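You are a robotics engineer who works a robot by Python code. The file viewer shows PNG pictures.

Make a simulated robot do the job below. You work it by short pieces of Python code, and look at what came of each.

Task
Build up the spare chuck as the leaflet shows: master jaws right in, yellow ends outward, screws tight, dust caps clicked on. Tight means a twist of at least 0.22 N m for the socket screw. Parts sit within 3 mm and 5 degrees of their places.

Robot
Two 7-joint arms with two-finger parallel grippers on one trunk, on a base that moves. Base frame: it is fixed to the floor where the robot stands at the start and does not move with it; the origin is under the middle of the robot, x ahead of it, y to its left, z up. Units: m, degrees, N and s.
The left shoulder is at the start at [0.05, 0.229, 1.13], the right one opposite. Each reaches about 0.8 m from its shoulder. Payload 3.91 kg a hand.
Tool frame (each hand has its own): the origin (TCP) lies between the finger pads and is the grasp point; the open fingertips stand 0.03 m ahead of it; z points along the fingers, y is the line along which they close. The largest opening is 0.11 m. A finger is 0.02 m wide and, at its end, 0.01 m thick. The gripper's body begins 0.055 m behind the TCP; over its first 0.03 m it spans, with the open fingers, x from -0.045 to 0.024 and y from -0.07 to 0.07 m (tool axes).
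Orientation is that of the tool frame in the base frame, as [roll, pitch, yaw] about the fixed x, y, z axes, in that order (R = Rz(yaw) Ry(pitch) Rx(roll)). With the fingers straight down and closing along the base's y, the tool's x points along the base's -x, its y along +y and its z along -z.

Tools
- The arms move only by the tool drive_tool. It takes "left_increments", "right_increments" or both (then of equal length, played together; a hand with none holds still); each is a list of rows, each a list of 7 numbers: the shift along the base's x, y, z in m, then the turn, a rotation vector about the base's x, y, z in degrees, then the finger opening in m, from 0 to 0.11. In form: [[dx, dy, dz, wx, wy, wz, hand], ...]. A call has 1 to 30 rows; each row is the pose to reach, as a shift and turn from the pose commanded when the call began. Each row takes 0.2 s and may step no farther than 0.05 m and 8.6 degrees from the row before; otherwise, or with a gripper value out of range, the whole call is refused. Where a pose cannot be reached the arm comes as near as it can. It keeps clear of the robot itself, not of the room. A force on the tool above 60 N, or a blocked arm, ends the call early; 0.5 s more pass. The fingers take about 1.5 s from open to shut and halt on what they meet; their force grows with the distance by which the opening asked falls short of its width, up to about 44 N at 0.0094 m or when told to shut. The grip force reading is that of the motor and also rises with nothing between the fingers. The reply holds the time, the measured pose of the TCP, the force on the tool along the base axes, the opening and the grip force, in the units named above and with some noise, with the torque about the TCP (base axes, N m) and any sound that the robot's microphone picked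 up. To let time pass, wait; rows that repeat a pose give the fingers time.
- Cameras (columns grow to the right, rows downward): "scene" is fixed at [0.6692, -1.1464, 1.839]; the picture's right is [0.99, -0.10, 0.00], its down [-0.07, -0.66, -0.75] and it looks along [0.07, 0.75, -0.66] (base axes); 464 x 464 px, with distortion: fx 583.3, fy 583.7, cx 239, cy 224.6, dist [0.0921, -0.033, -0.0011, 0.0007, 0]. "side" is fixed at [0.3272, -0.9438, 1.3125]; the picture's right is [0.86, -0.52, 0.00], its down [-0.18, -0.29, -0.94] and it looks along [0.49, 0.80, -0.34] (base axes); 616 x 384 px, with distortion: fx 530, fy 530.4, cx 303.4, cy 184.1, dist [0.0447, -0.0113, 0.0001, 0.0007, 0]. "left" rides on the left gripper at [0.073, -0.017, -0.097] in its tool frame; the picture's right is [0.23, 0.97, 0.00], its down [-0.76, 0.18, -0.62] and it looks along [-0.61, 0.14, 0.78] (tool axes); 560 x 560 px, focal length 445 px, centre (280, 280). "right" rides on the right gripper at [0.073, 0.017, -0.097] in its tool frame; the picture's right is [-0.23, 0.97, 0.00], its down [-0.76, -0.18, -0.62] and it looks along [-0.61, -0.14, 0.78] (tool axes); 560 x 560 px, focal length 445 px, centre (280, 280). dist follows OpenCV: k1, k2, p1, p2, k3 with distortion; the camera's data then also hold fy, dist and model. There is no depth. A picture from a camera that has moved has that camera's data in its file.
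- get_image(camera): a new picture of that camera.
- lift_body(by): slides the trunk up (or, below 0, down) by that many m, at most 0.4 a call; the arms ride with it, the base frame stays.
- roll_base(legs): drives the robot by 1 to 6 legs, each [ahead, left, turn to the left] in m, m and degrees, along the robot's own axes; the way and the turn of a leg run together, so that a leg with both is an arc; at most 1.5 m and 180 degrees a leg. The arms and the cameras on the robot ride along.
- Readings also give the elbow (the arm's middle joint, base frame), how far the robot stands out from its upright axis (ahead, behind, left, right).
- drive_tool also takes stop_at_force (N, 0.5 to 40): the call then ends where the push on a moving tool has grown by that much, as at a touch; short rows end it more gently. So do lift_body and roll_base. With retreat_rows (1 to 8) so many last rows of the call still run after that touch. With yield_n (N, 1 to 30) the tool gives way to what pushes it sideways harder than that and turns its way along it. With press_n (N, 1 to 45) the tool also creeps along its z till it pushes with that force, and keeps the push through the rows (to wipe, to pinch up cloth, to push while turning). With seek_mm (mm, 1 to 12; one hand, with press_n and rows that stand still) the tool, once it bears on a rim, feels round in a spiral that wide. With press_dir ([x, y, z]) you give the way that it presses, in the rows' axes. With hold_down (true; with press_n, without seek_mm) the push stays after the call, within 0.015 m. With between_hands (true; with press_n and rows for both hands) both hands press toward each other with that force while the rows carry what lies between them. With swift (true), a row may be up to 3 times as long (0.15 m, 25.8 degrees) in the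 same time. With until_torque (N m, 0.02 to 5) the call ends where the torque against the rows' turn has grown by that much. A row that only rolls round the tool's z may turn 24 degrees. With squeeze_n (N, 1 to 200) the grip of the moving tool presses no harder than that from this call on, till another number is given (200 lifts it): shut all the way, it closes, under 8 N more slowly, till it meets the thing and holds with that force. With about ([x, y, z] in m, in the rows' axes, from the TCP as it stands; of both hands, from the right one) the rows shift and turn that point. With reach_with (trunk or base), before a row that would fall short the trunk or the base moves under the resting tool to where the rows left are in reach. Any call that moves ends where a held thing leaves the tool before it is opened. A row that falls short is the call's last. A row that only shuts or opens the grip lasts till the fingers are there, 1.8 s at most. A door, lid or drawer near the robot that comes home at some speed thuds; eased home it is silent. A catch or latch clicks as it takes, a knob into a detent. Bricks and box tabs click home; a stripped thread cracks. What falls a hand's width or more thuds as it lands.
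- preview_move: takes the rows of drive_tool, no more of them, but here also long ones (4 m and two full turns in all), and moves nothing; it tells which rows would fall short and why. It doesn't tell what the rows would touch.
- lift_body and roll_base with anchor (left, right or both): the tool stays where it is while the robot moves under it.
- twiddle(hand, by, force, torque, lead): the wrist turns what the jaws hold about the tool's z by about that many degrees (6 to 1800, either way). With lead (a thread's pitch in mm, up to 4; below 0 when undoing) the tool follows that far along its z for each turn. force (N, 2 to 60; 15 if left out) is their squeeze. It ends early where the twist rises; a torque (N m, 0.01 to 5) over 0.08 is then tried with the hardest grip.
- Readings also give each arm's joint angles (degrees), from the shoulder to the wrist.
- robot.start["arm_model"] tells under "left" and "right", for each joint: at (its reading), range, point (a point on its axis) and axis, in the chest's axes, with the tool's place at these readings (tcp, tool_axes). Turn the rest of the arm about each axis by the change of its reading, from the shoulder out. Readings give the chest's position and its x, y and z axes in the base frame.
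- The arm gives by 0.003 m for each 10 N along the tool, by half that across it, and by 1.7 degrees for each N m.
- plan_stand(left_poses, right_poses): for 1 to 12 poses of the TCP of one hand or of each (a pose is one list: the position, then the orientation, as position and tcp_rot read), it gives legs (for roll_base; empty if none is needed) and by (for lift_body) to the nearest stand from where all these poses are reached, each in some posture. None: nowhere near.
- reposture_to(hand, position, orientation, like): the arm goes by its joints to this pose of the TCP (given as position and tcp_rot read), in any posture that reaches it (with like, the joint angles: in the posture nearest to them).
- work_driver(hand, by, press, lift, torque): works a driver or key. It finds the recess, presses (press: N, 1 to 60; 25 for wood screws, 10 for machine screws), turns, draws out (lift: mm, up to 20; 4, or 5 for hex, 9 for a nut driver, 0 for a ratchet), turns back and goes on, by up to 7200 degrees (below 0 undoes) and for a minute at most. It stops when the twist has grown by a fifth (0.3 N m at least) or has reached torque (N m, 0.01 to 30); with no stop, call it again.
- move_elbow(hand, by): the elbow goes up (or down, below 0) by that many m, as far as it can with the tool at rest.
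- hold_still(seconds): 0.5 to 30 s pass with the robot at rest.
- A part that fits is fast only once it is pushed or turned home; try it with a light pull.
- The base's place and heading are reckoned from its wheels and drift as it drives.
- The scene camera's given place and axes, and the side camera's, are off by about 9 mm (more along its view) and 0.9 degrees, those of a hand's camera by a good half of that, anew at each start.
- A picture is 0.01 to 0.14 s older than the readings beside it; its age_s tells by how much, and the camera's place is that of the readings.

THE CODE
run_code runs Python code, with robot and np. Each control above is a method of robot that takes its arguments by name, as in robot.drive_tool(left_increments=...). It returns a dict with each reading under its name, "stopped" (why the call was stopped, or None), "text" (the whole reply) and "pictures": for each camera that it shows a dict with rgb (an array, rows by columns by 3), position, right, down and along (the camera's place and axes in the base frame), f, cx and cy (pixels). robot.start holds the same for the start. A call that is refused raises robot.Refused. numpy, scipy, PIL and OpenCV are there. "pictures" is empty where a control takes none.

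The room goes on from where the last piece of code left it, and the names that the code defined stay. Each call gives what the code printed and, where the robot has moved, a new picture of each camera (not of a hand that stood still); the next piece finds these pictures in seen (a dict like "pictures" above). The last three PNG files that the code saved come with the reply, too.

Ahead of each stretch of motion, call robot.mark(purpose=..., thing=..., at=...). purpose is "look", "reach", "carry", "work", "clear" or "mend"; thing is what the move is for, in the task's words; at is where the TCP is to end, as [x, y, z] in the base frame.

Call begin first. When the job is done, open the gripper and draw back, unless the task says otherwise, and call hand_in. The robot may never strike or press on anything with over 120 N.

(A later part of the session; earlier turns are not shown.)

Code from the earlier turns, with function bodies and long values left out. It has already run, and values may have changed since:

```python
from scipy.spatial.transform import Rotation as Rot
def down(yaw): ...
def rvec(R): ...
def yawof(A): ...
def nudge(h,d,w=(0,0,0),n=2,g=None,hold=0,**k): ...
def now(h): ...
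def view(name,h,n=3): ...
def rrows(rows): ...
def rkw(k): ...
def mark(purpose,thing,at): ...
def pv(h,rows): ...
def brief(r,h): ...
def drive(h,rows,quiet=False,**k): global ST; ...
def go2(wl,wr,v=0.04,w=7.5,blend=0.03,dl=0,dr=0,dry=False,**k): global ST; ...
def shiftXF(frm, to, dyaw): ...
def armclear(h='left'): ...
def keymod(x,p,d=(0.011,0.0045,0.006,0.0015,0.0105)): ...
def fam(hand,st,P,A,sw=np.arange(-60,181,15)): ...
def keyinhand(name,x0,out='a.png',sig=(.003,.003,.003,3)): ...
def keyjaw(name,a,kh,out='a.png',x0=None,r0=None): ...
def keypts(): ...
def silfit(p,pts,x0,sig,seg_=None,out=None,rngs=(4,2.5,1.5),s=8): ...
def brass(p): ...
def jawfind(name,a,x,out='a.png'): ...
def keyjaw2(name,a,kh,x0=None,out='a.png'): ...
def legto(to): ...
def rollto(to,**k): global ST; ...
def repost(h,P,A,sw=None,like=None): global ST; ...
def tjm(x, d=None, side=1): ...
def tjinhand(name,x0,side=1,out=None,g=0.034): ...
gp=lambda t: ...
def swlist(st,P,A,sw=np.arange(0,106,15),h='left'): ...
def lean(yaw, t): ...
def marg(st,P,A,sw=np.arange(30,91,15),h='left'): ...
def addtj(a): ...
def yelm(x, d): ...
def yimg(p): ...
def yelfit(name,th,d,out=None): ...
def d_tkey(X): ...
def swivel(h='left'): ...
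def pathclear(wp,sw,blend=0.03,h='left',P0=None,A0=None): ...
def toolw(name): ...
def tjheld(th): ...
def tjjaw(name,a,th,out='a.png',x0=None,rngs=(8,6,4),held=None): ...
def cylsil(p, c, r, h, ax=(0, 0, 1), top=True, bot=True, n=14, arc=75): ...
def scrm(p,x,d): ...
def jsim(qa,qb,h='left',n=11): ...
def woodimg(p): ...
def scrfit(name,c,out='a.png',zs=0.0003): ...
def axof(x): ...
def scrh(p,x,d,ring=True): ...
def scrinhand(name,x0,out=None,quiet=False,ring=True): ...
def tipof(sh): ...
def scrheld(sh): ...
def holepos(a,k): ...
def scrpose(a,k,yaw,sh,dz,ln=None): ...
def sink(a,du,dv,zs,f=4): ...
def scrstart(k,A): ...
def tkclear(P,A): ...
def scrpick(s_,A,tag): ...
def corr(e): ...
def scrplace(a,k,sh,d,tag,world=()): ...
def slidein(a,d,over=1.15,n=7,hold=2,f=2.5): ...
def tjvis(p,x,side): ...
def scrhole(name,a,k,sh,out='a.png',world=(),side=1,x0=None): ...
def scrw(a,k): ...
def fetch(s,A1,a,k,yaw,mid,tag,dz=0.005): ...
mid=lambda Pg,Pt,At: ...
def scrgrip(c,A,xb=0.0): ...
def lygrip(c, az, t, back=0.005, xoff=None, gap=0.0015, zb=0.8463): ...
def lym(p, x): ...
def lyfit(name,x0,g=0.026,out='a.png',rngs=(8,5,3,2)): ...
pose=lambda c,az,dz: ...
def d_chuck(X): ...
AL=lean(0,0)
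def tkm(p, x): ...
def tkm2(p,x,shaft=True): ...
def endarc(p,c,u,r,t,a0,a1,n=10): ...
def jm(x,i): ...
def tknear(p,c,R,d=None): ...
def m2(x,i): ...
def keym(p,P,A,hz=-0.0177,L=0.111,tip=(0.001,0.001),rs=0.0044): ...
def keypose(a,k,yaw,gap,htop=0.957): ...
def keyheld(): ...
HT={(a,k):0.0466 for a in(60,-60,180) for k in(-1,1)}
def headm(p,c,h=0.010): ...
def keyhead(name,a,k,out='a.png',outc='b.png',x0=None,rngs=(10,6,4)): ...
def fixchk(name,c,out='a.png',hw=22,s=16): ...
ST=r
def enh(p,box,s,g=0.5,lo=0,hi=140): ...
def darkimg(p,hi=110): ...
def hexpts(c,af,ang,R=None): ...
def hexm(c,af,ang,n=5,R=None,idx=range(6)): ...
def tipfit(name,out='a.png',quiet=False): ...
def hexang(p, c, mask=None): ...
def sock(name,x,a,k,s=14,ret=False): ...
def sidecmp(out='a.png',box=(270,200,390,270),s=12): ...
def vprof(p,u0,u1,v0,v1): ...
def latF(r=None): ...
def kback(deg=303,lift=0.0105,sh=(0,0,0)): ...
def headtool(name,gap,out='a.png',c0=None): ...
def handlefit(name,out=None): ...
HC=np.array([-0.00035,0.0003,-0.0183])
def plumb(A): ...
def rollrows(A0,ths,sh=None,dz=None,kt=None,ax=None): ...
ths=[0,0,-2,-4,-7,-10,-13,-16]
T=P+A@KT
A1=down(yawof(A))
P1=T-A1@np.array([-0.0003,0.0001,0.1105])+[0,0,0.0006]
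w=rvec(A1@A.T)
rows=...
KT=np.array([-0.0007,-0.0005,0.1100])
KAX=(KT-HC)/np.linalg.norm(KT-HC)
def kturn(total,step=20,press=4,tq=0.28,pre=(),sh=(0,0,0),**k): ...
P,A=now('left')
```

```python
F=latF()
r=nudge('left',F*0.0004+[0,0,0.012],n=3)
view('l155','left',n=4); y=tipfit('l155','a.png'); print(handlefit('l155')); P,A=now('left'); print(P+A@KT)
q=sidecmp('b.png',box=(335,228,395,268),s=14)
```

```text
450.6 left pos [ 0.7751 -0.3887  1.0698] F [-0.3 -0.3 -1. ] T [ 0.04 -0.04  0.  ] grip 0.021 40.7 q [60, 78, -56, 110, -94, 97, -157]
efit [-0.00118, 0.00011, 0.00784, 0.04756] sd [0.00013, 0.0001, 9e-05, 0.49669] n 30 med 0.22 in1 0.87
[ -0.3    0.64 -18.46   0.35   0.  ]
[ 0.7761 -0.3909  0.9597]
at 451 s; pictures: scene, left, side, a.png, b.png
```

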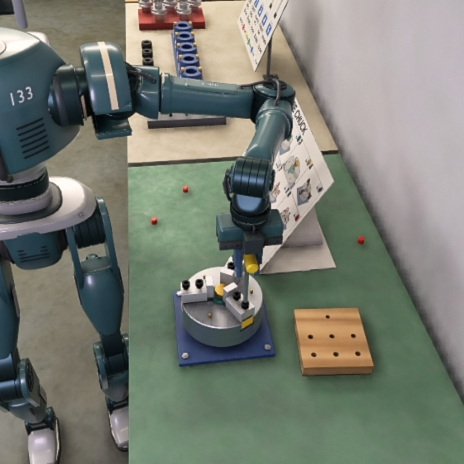

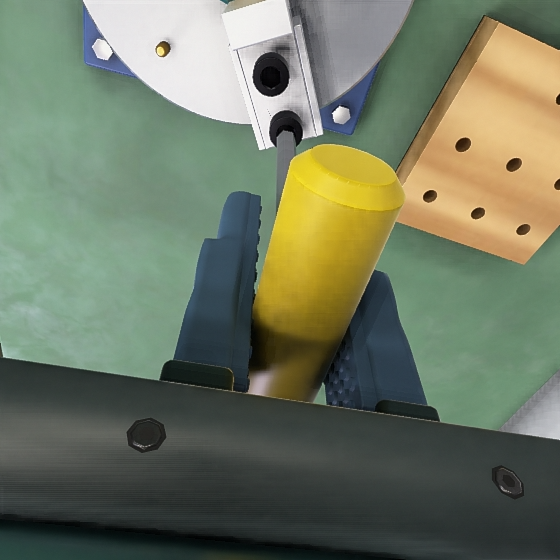

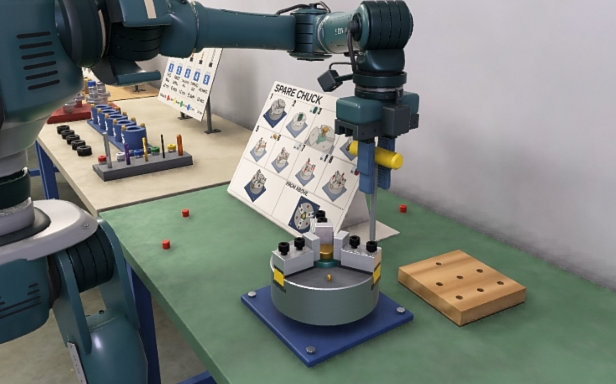

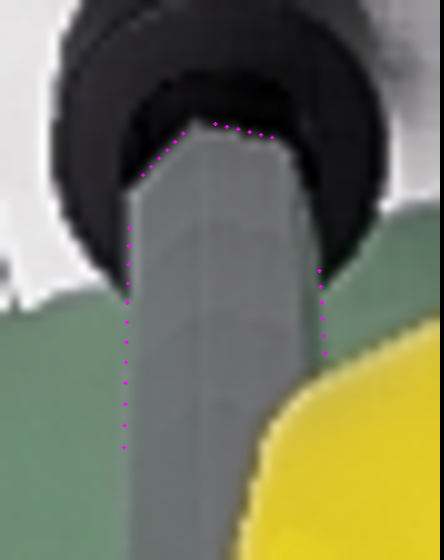

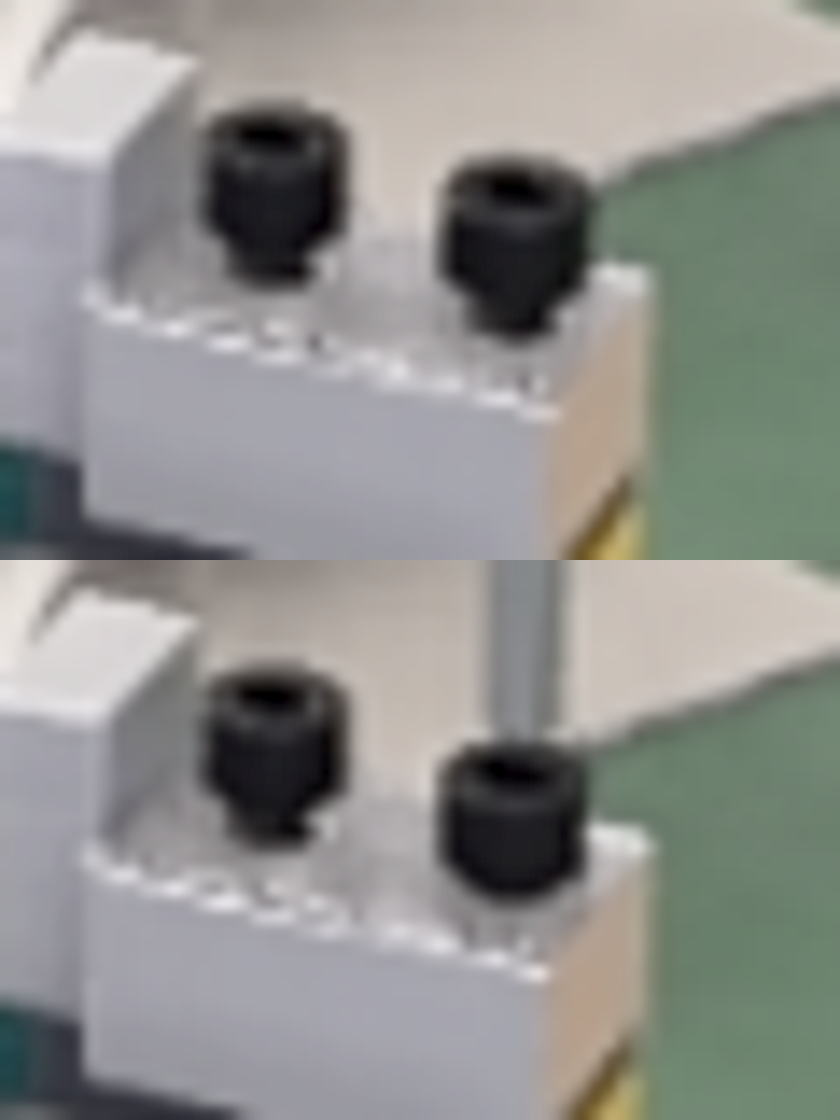

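```python
KT=np.r_[y[:2],0.110]
def kspin(deg=303,sh=(0,0,0),step=23.5):
    P,A=now('left'); n=int(np.ceil(abs(deg)/step)); f=np.arange(1,n+1)/n
    return drive('left',rollrows(A,list(deg*f),sh=[np.array(sh)*t for t in f]))
r=kspin()
view('l156','left',n=4); y=tipfit('l156',None); KT=np.r_[y[:2],0.110]; e=headtool('l156',0.004); P,A=now('left'); print(P+A@KT,yawof(A))
```

```text
453.7 left pos [ 0.7765 -0.3906  1.0697] F [ 0.4 -0.8 -1. ] T [-0.02  0.02  0.  ] grip 0.021 40.6 q [54, 77, -50, 110, -95, 97, 145]
efit [-0.00128, 0.0001, 0.00786, 0.03008] sd [0.00013, 9e-05, 9e-05, 0.49599] n 30 med 0.14 in1 1.00
efit [0.00097, -0.0015, -0.114] sd [0.00011, 0.0001, 0.0] n 25 med 0.12 in1 1.00
tip-head tool [-0.31  1.6  -4.  ] map [ 0.73 -1.41  4.02]
[ 0.7757 -0.3919  0.9604] -142.74137731869658
at 454 s; pictures: scene, left, side, a.png
```

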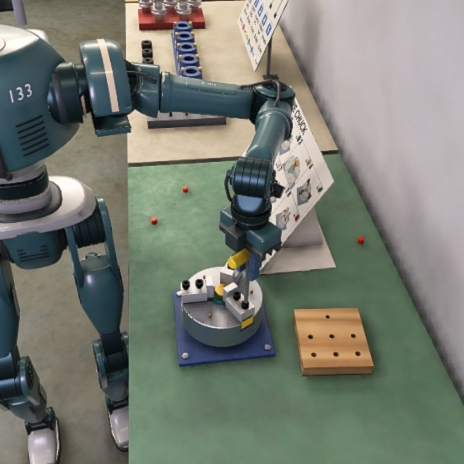

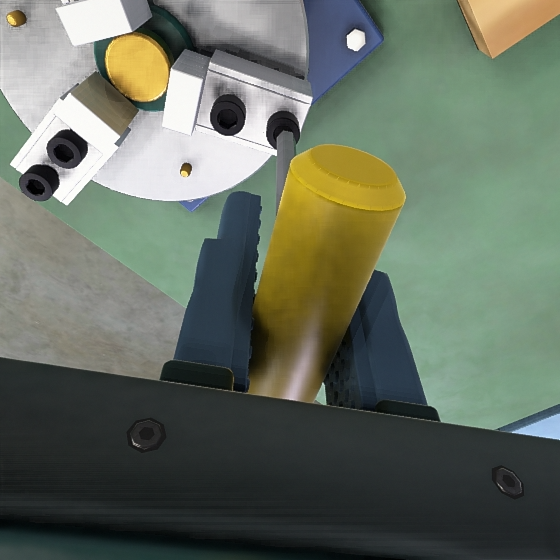

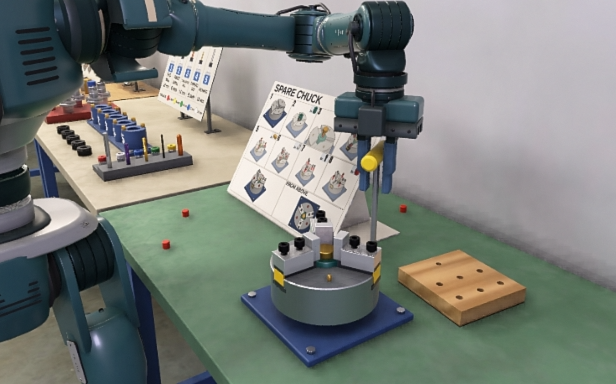

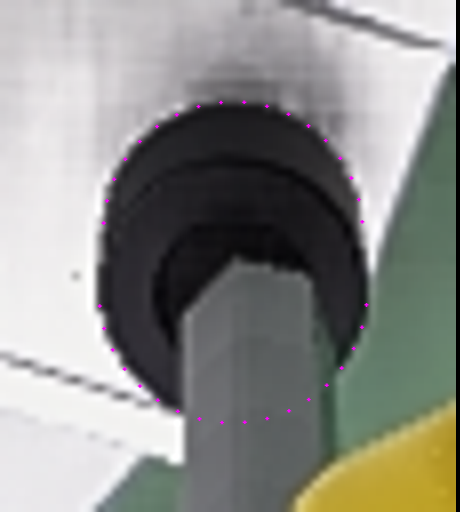

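```python
def kin(e,ths=(0,0,2,4,7,10),press=5,gain=0.85):
    P,A=now('left'); z0=(P+A@KT)[2]; sh=-gain*np.r_[e[:2],0]
    r=drive('left',rollrows(A,[-t for t in ths],sh=[sh]*len(ths)),press_n=press,until_torque=0.3)
    P,A=now('left'); T=P+A@KT; dep=z0-T[2]-e[2]; print('  tip',T.round(4),'depth %.1f'%(dep*1000),'latF',latF().round(1)); return dep
def j7(): return ST['left_joint angles'][6]
dep=kin(e)
if dep>0.0035:
    r=kturn(j7()+160)
    view('l157','left',n=4); e=headtool('l157',-0.0057)
q=sidecmp('b.png',box=(335,228,395,268),s=14)
```

```text
455.2 left pos [ 0.7763 -0.389   1.0605] F [-0.5  1.   1.5] T [ 0.06 -0.04 -0.02] grip 0.021 41.1 q [53, 77, -50, 110, -96, 95, 135]
  tip [ 0.7749 -0.3901  0.9511] depth 5.2 latF [0.4 0.5 0. ]
458.7 left pos [ 0.7748 -0.3888  1.0576] F [0.7 1.2 2.5] T [ 0.2  -0.02  0.03] grip 0.021 41.3 q [53, 77, -50, 110, -96, 96, -160]
  tip [ 0.7745 -0.3895  0.9481] yaw -88.7 latF [0.2 1.8 0. ]
efit [0.00246, 0.00149, -0.1043] sd [0.00011, 0.00011, 0.0] n 20 med 0.09 in1 1.00
tip-head tool [ 1.18 -1.39  5.7 ] map [-1.43  1.15 -5.7 ]
at 459 s; pictures: scene, left, side, a.png, b.png
```

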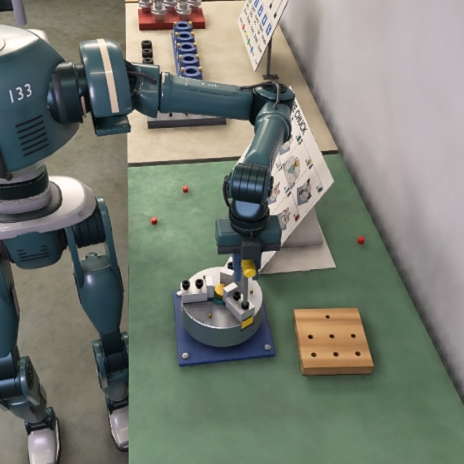

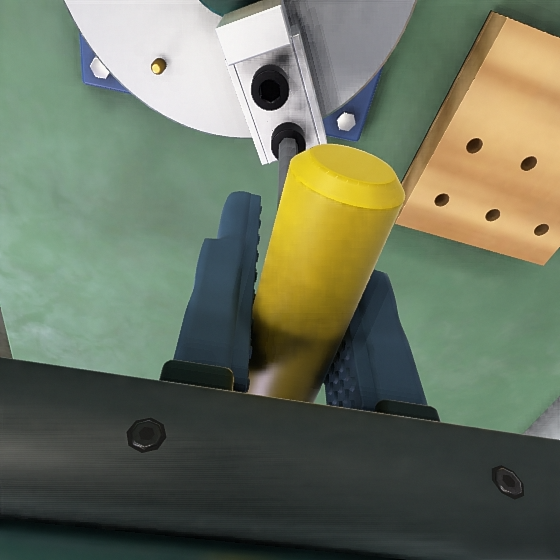

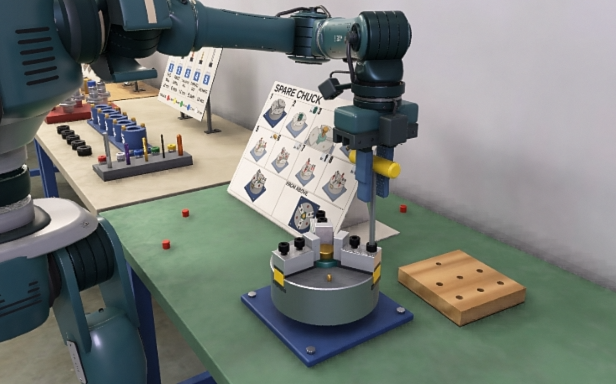

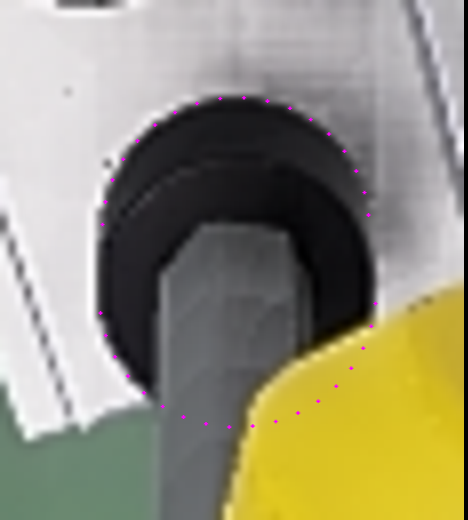

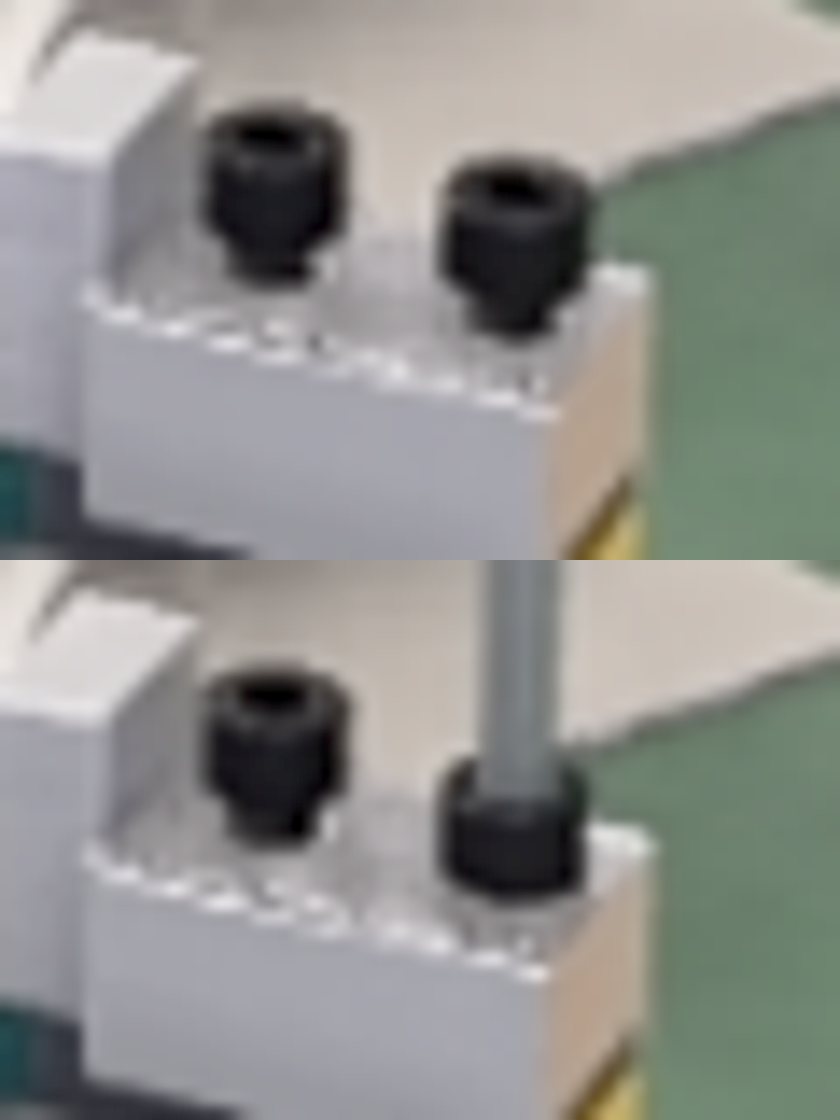

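```python
VI=[157]
def vnext(n=4):
    VI[0]+=1; nm='l%d'%VI[0]; view(nm,'left',n=n); return nm
def kupdate(nm,out=None):
    global KT,KAX
    y=tipfit(nm,out,quiet=True); KT=np.r_[y[:2],KT[2]]
    y=tipfit(nm,out,quiet=True); KT=np.r_[y[:2],KT[2]]; KAX=(KT-HC)/np.linalg.norm(KT-HC); print('  KT',(KT*1000).round(2))
def kturn(total,step=20,press=4,tq=0.28,back=0.8,**k):
    P,A=now('left'); n=int(np.ceil(total/step)); ax=-A[:,2]; rows=[]
    for i in range(1,n+1):
        t=-total*i/n; f=back*min(1,abs(t)/200); kt=KT*[1-f,1-f,1]; R=Rot.from_rotvec(np.radians(t)*ax).as_matrix()
        rows.append([float(v) for v in list(A@KT-R@A@kt)+list(ax*t)+[0.0]])
    q0=j7(); r=drive('left',rows,press_n=press,until_torque=tq,**k)
    P2,A2=now('left'); print('  turned %.0f tip'%(q0-j7()),(P2+A2@KT).round(4),'latF',latF().round(1)); return r
def kout(lift=0.012):
    P,A=now('left'); z0=P[2]; r=nudge('left',[0,0,lift],n=3); return now('left')[0][2]-z0
up=kout(); nm=vnext(); kupdate(nm); print('up',up)
r=kspin(); nm=vnext(); kupdate(nm); e=headtool(nm,0.004)
```

```text
459.7 left pos [ 0.7735 -0.3893  1.0697] F [ 0.9 -0.7 -0.9] T [-0.02  0.04  0.  ] grip 0.021 41.0 q [54, 77, -50, 110, -96, 97, -160]
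  KT [ -2.6    1.51 110.  ]
up 0.012292609942285093
462.9 left pos [ 0.7792 -0.389   1.0696] F [-0.2 -0.4 -1. ] T [-0.02  0.05  0.01] grip 0.021 41.2 q [51, 76, -45, 110, -96, 99, 143]
  KT [ -2.7    1.54 110.  ]
efit [0.00264, -0.00042, -0.114] sd [0.00011, 0.00011, 0.0] n 24 med 0.12 in1 1.00
tip-head tool [-0.06  1.96 -4.  ] map [ 1.08 -1.63  4.  ]
at 463 s; pictures: scene, left, side, a.png
```

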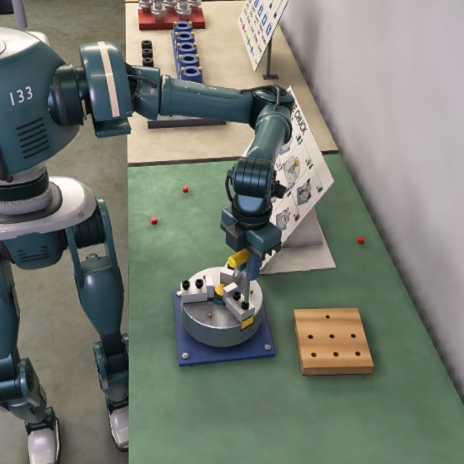

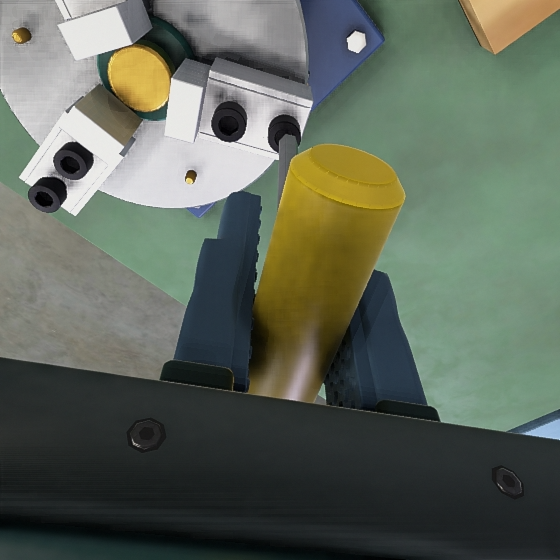

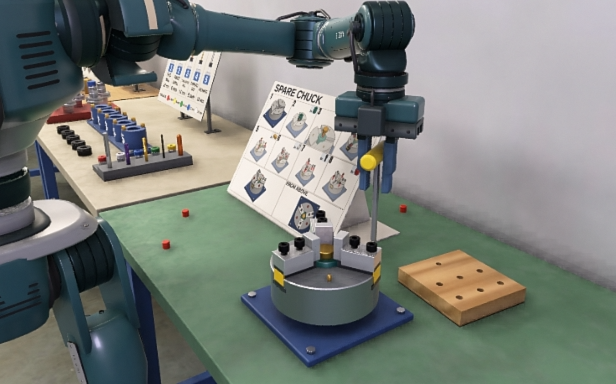

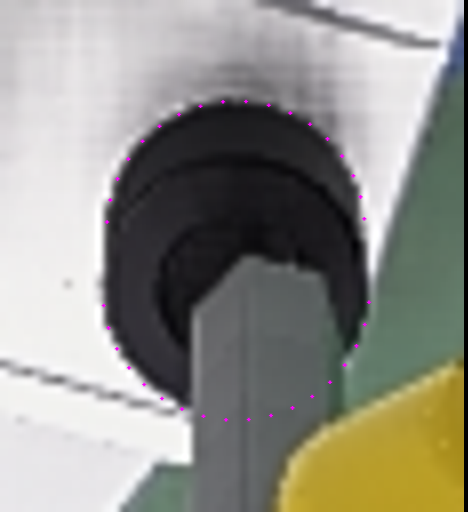

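```python
e0=headtool('l158',0.0063,None); e=headtool(nm,0.0063,None)
dep=kin(e)
if dep>0.0035:
    r=kturn(j7()+160,step=10,tq=0.28)
    print(r['stopped'],r['left_wrist_torque'])
    nm=vnext(); e=headtool(nm,-0.0057,c0=AL@np.array([-0.001,0.0005,0.1043]))
q=sidecmp('b.png',box=(335,228,395,268),s=14)
```

```text
efit [0.00163, 0.00111, -0.1163] sd [0.00011, 0.00011, 0.0] n 23 med 0.09 in1 0.96
tip-head tool [-1.07  0.43 -6.3 ] map [ 0.47 -1.03  6.3 ]
efit [0.00338, -0.00028, -0.1163] sd [0.00011, 0.00011, 0.0] n 24 med 0.06 in1 1.00
tip-head tool [ 0.68  1.82 -6.3 ] map [ 1.62 -1.09  6.3 ]
464.6 left pos [ 0.7756 -0.3873  1.0614] F [ 0.2 -0.3  0.5] T [-0.02  0.    0.04] grip 0.021 41.0 q [50, 76, -45, 110, -96, 98, 133]
  tip [ 0.7755 -0.3902  0.9507] depth 3.5 latF [-0.  -0.2  0. ]
at 465 s; pictures: scene, left, side, b.png
```

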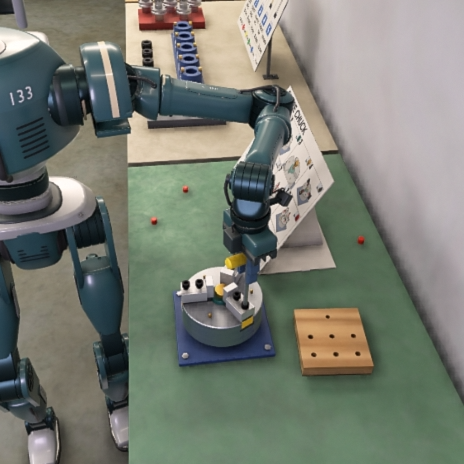

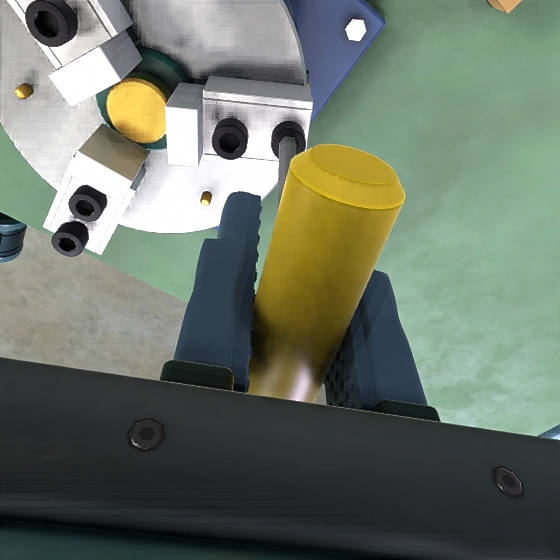

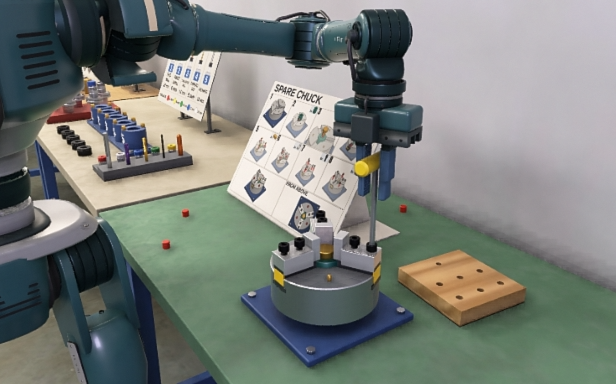

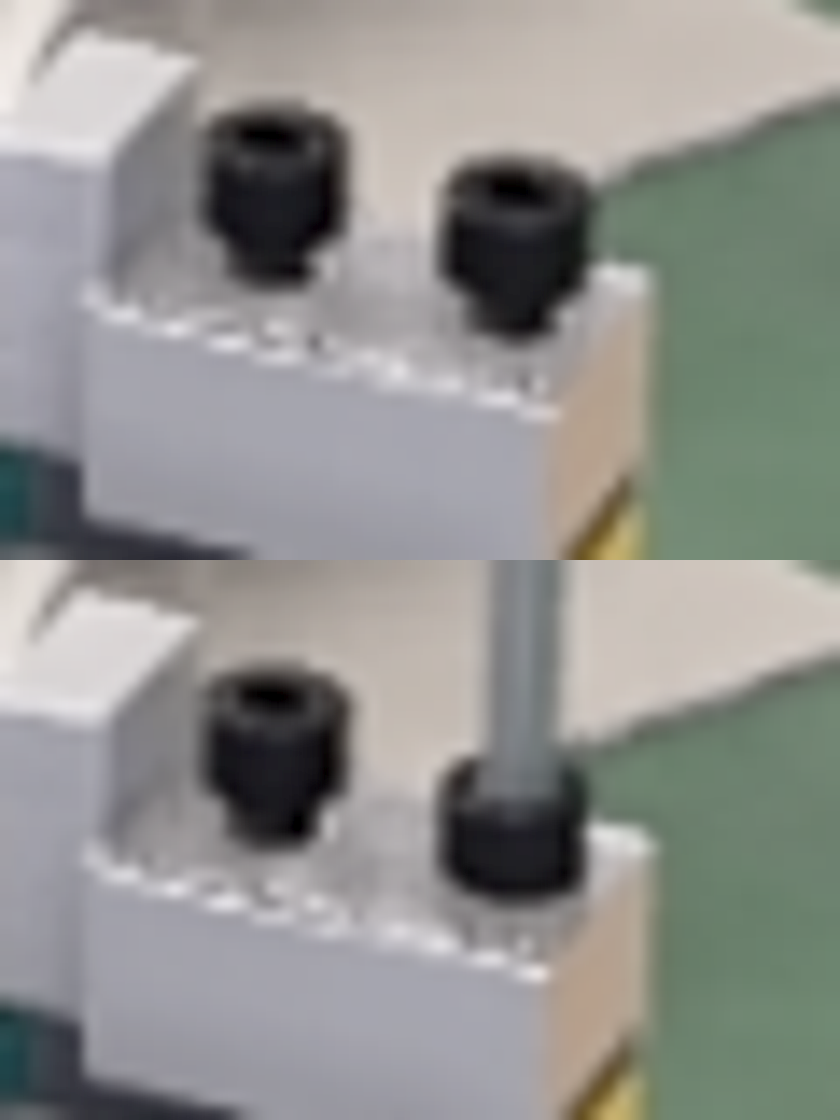

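```python
r=kturn(j7()+160,step=10,tq=0.28,press=5)
print(r['stopped'],r['left_wrist_torque'])
nm=vnext(); e=headtool(nm,-0.0057,c0=AL@np.array([-0.001,0.0005,0.1043]))
q=sidecmp('b.png',box=(335,228,395,268),s=14)
```

```text
471.0 left pos [ 0.7738 -0.3899  1.0572] F [0.6 1.4 5.3] T [ 0.22 -0.06  0.03] grip 0.021 41.0 q [51, 76, -48, 110, -96, 97, -160]
  turned 292 tip [ 0.7759 -0.392   0.9479] latF [0.5 2.  0. ]
None [0.22, -0.05, 0.03]
efit [0.00238, 0.00139, -0.1043] sd [0.00011, 0.00011, 0.0] n 21 med 0.10 in1 1.00
tip-head tool [-0.32  0.15  5.7 ] map [ 0.14 -0.3  -5.7 ]
at 471 s; pictures: scene, left, side, a.png, b.png
```

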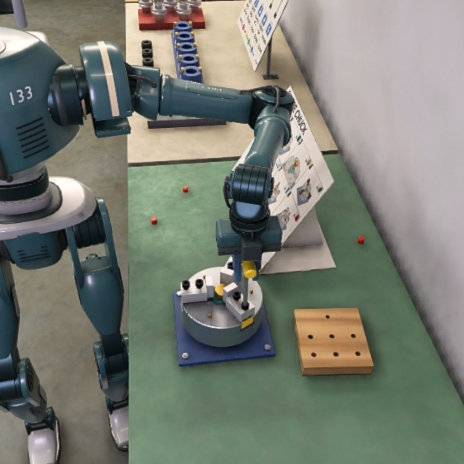

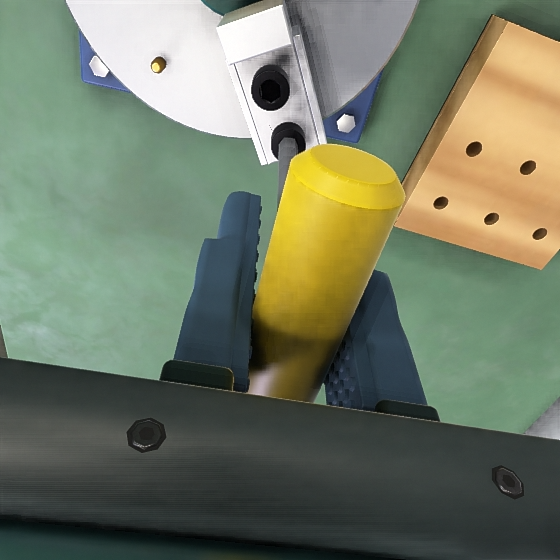

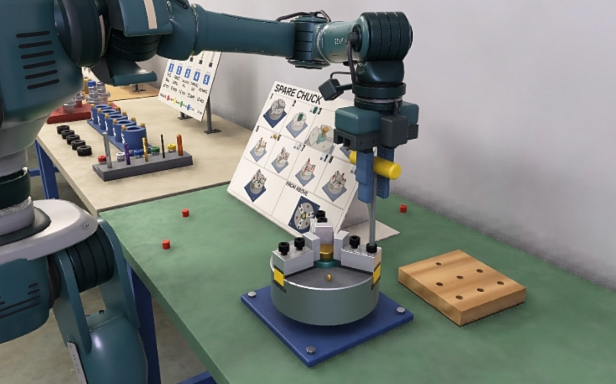

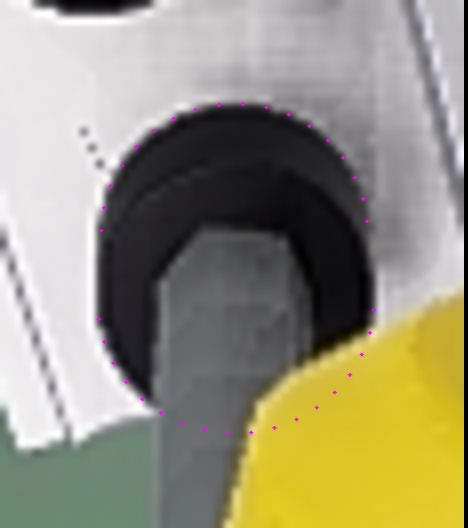

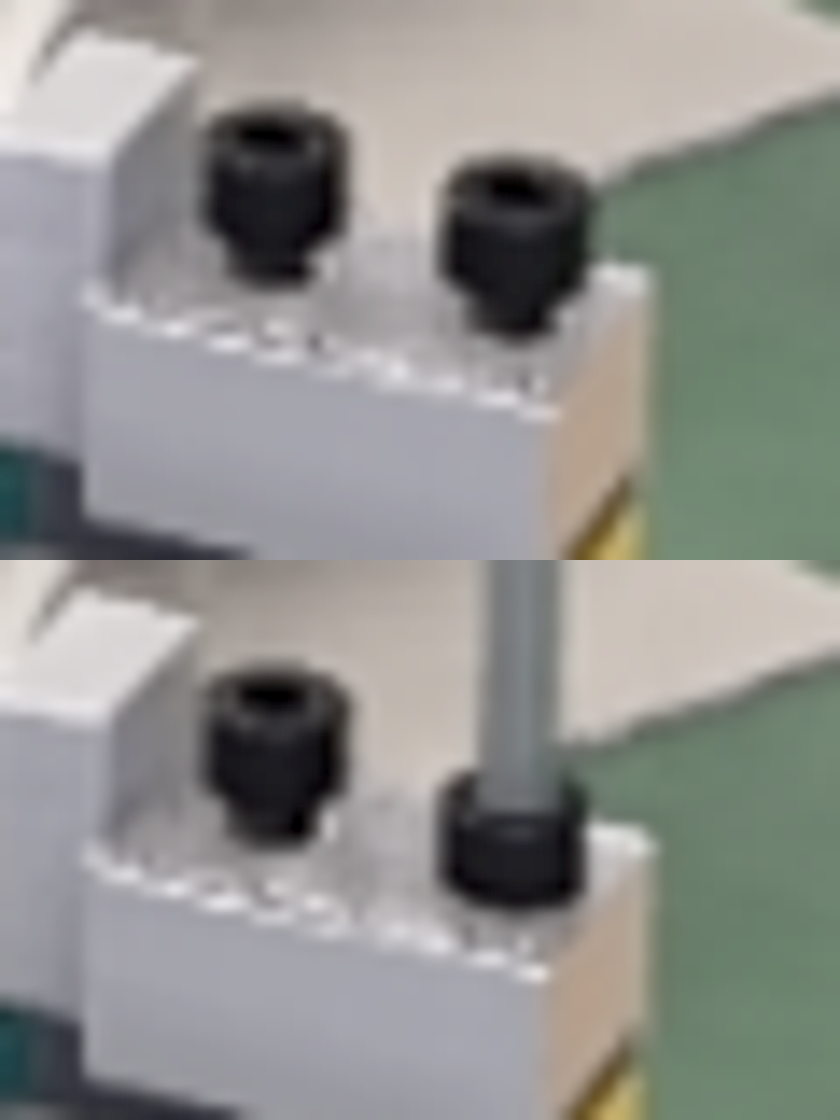

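```python
up=kout(0.011); nm=vnext(); kupdate(nm); print('up',up); e0=headtool(nm,up-0.0057,None)
r=kspin(183); nm=vnext(); kupdate(nm); e=headtool(nm,up-0.0057)
```

```text
471.9 left pos [ 0.7747 -0.3903  1.066 ] F [-1.   0.2 -0.7] T [ 0.03 -0.01 -0.01] grip 0.021 41.2 q [52, 76, -47, 110, -96, 98, -160]
  KT [ -2.49   1.45 110.  ]
up 0.007741048855646859
efit [0.00037, 0.00144, -0.11204] sd [0.00011, 0.00011, 0.0] n 22 med 0.08 in1 1.00
tip-head tool [-2.12  0.01 -2.04] map [ 0.11 -2.11  2.04]
474.0 left pos [ 0.7782 -0.3937  1.0654] F [ 1.5 -0.4 -1. ] T [-0.02  0.01 -0.04] grip 0.021 40.3 q [49, 74, -43, 108, -97, 100, 23]
  KT [ -2.62   1.39 110.  ]
efit [0.00442, 0.00098, -0.11204] sd [0.00012, 0.00012, 0.0] n 23 med 0.17 in1 1.00
tip-head tool [ 1.8   0.42 -2.04] map [-0.23 -1.83  2.04]
at 474 s; pictures: scene, left, side, a.png
```

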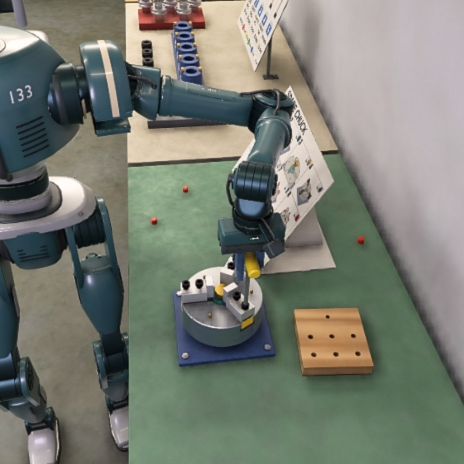

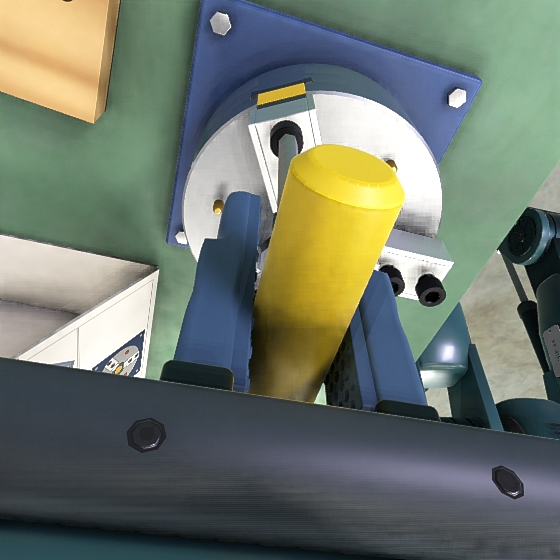

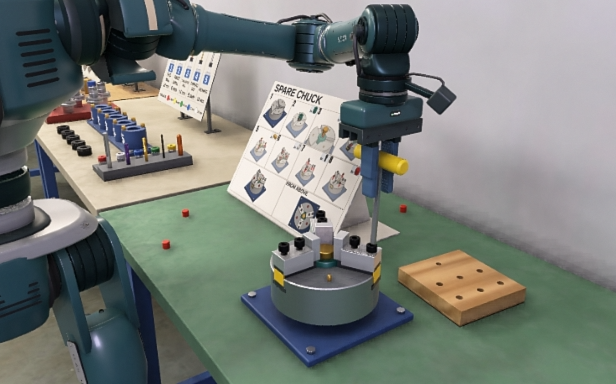

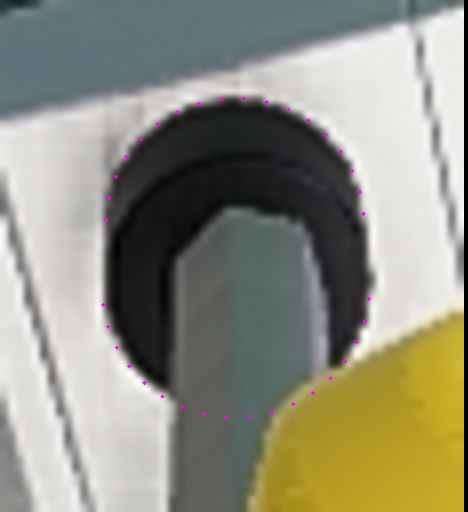

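```python
e=headtool(nm,0.003,None)
nudge('left',-0.85*np.r_[e[:2],0],n=1)
nm=vnext(); e=headtool(nm,0.003,None)
if np.linalg.norm(e[:2])<0.0011:
    dep=kin(e,ths=(0,0,2,4,7,10),gain=0.6)
    if dep>0.003:
        r=kturn(j7()+160,step=8,tq=0.28,press=5)
        print(r['stopped'],r['left_wrist_torque'])
        nm=vnext(); e=headtool(nm,-0.0057,c0=AL@np.array([-0.001,0.0005,0.1043]))
q=sidecmp('b.png',box=(335,228,395,268),s=14)
```

```text
efit [0.00473, 0.00106, -0.113] sd [0.00011, 0.00012, 0.0] n 23 med 0.17 in1 1.00
tip-head tool [ 2.11  0.34 -3.  ] map [-0.11 -2.14  2.99]
474.6 left pos [ 0.778  -0.3924  1.0664] F [-1.1 -0.6 -0.4] T [ 0.01 -0.    0.04] grip 0.021 40.8 q [48, 75, -43, 109, -97, 100, 22]
efit [0.00354, 0.0016, -0.113] sd [0.00011, 0.00011, 0.0] n 22 med 0.14 in1 1.00
tip-head tool [ 0.92 -0.21 -3.  ] map [ 0.32 -0.9   3.  ]
476.3 left pos [ 0.7782 -0.3915  1.0579] F [0.  0.9 0.9] T [ 0.05 -0.02  0.03] grip 0.021 41.5 q [48, 75, -43, 109, -97, 98, 12]
  tip [ 0.7738 -0.3892  0.9474] depth 5.0 latF [0.2 0.4 0. ]
STOP: stopped in row 20 (left hand): the torque grew by the amount asked; the commanded pose is now the measured one
480.8 left pos [ 0.7747 -0.3886  1.0567] F [-0.3  0.2 -0.1] T [-0.04  0.02  0.  ] grip 0.021 40.8 q [48, 76, -45, 110, -97, 97, -133]
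  turned 145 tip [ 0.776  -0.3901  0.9452] latF [-0.2 -0.4  0. ]
stopped in row 20 (left hand): the torque grew by the amount asked; the commanded pose is now the measured one [-0.04, 0.02, 0.0]
efit [0.00273, 0.00174, -0.1043] sd [0.00011, 0.00011, 0.0] n 21 med 0.09 in1 1.00
tip-head tool [ 0.11 -0.35  5.7 ] map [-0.44 -0.1  -5.69]
at 481 s; pictures: scene, left, side, a.png, b.png
```

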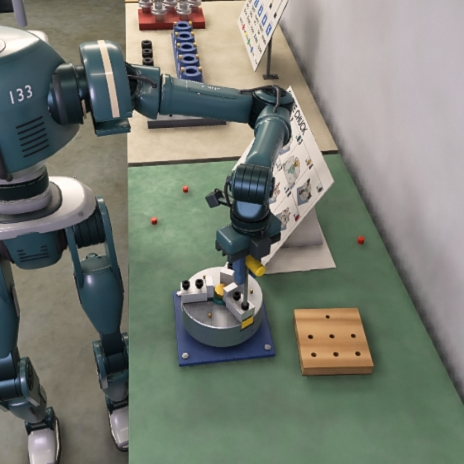

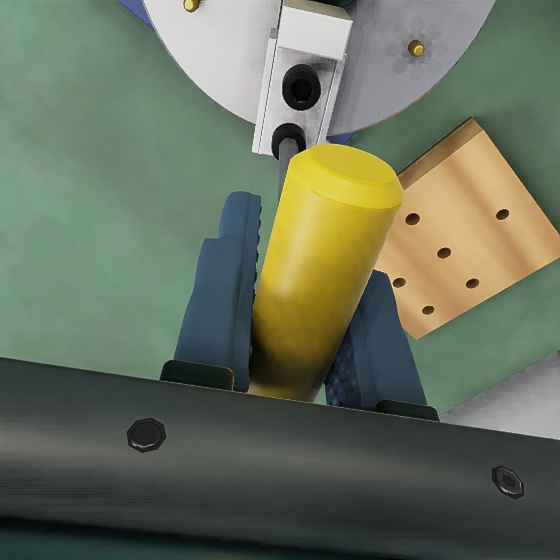

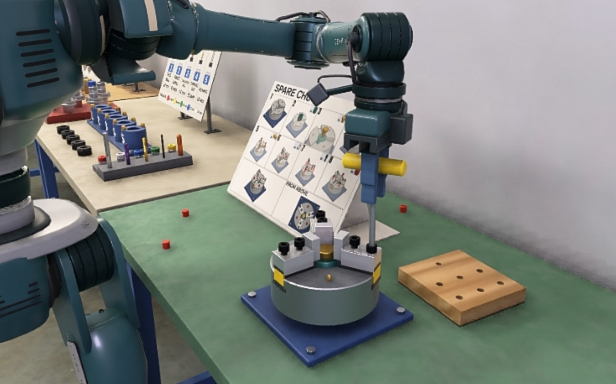

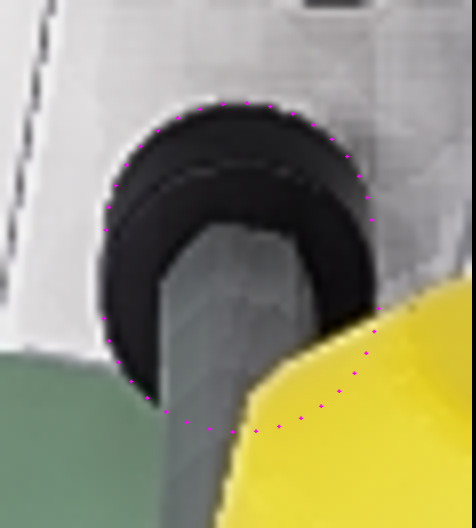

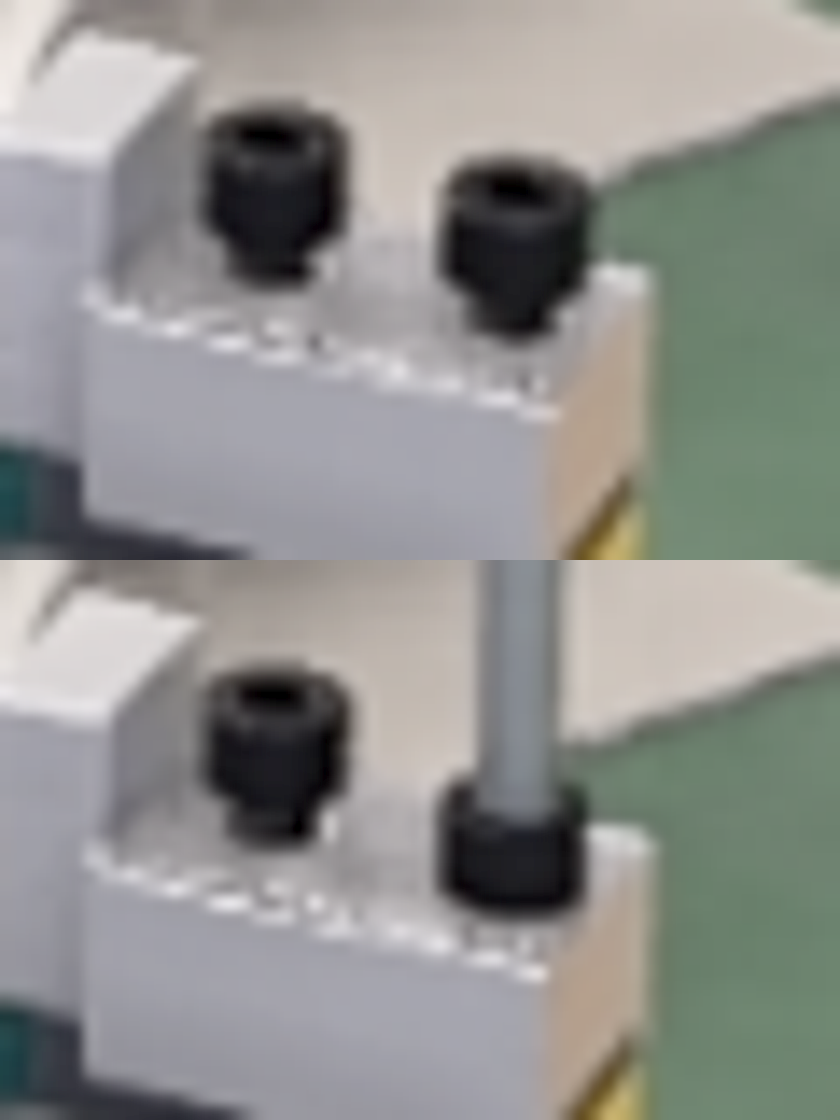

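```python
def tz(n=6):
    return np.mean([robot.get_image(camera='left').get('left_wrist_torque',[np.nan]*3)[2] for _ in range(n)])
print(robot.get_image(camera='left').keys())
P,A=now('left'); q0=j7()
r=drive('left',rollrows(A,[-1.5,-3.0])); print(j7()-q0, r['left_wrist_torque'])
```

```text
dict_keys(['stopped', 'text', 'taken', 'pictures'])
481.6 left pos [ 0.7746 -0.3882  1.0569] F [ 0.  -1.7 -2.5] T [-0.13 -0.    0.05] grip 0.021 41.2 q [48, 76, -45, 110, -97, 96, -136]
-2.799999999999983 [-0.13, -0.01, 0.05]
at 482 s; pictures: scene, side
```

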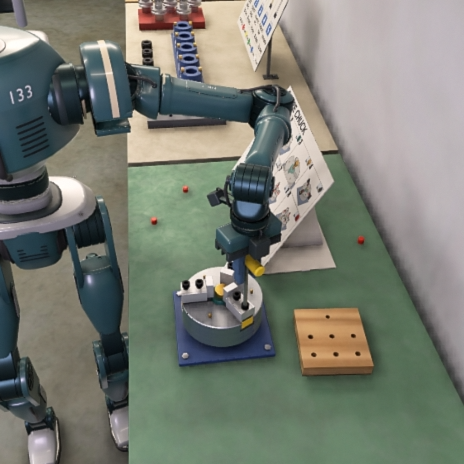

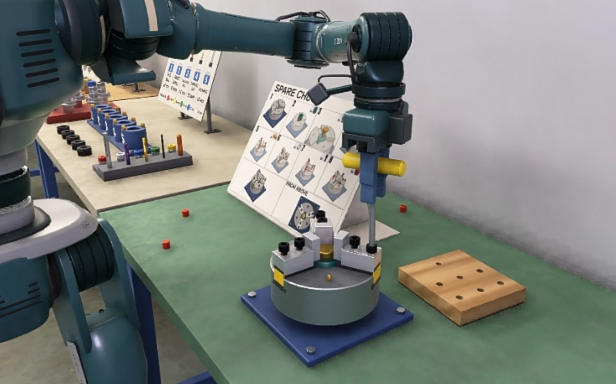

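```python
for i in range(4):
    P,A=now('left')
    r=drive('left',rollrows(A,[-3.0]),quiet=True); print(round(j7()-q0,1), r['left_wrist_torque'], r['left_wrist_force'], r['left_grip_width'], r['left_gripper_force'],[l for l in r['text'].split('\n') if 'sound' in l or 'heard' in l])
    if r['left_wrist_torque'][2]>0.27: break
```

```text
-5.1 [-0.05, 0.09, 0.4] [-1.1, -2.3, -2.2] 0.021 41.2 []
at 482 s; pictures: scene, side
```

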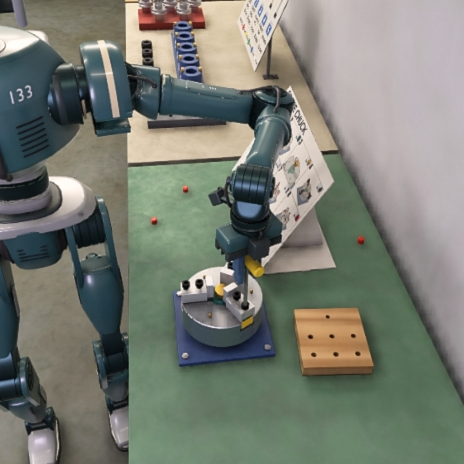

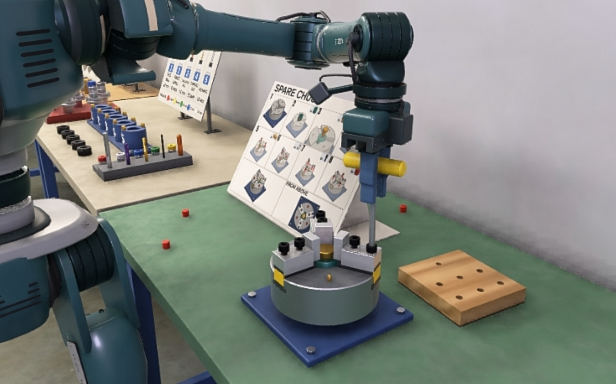

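```python
HT[(-60,1)]=0.0412; DONE={(-60,1):0.40}
def krealign(untw=5.0,tgt=(0.0002,0.0)):
    P,A=now('left'); T=P+A@KT; A1=down(yawof(A)+untw); P1=T-A1@np.array([tgt[0],tgt[1],KT[2]]); w=rvec(A1@A.T); dp=P1-P; dp[2]=0.0003
    rows=rollrows(A,[untw])+[[float(v) for v in list(dp*f)+list(np.array([0,0,untw])*(1-f)+w*f)]+[0.0] for f in(0.4,0.8,1.0)]
    return drive('left',rows,squeeze_n=6)
mark('mend','T-handle hex key',now('left')[0])
r=krealign(); print(latF())
nm=vnext(); e=headtool(nm,-0.0057,c0=AL@np.array([0,0,0.1043])); print(handlefit(nm))
```

```text
483.3 left pos [ 0.7761 -0.3912  1.0579] F [-0.5  0.9 -0.1] T [0.05 0.02 0.04] grip 0.0216 7.2 q [49, 75, -45, 109, -98, 98, -134]
[-0.1617  0.4621  0.    ]
efit [0.00025, 0.00055, -0.1043] sd [0.00011, 0.0001, 0.0] n 22 med 0.08 in1 1.00
tip-head tool [-2.37  0.85  5.7 ] map [ 1.87 -1.68 -5.7 ]
[ -0.26   0.59 -18.67   0.22   0.  ]
at 483 s; pictures: scene, left, side, a.png
```

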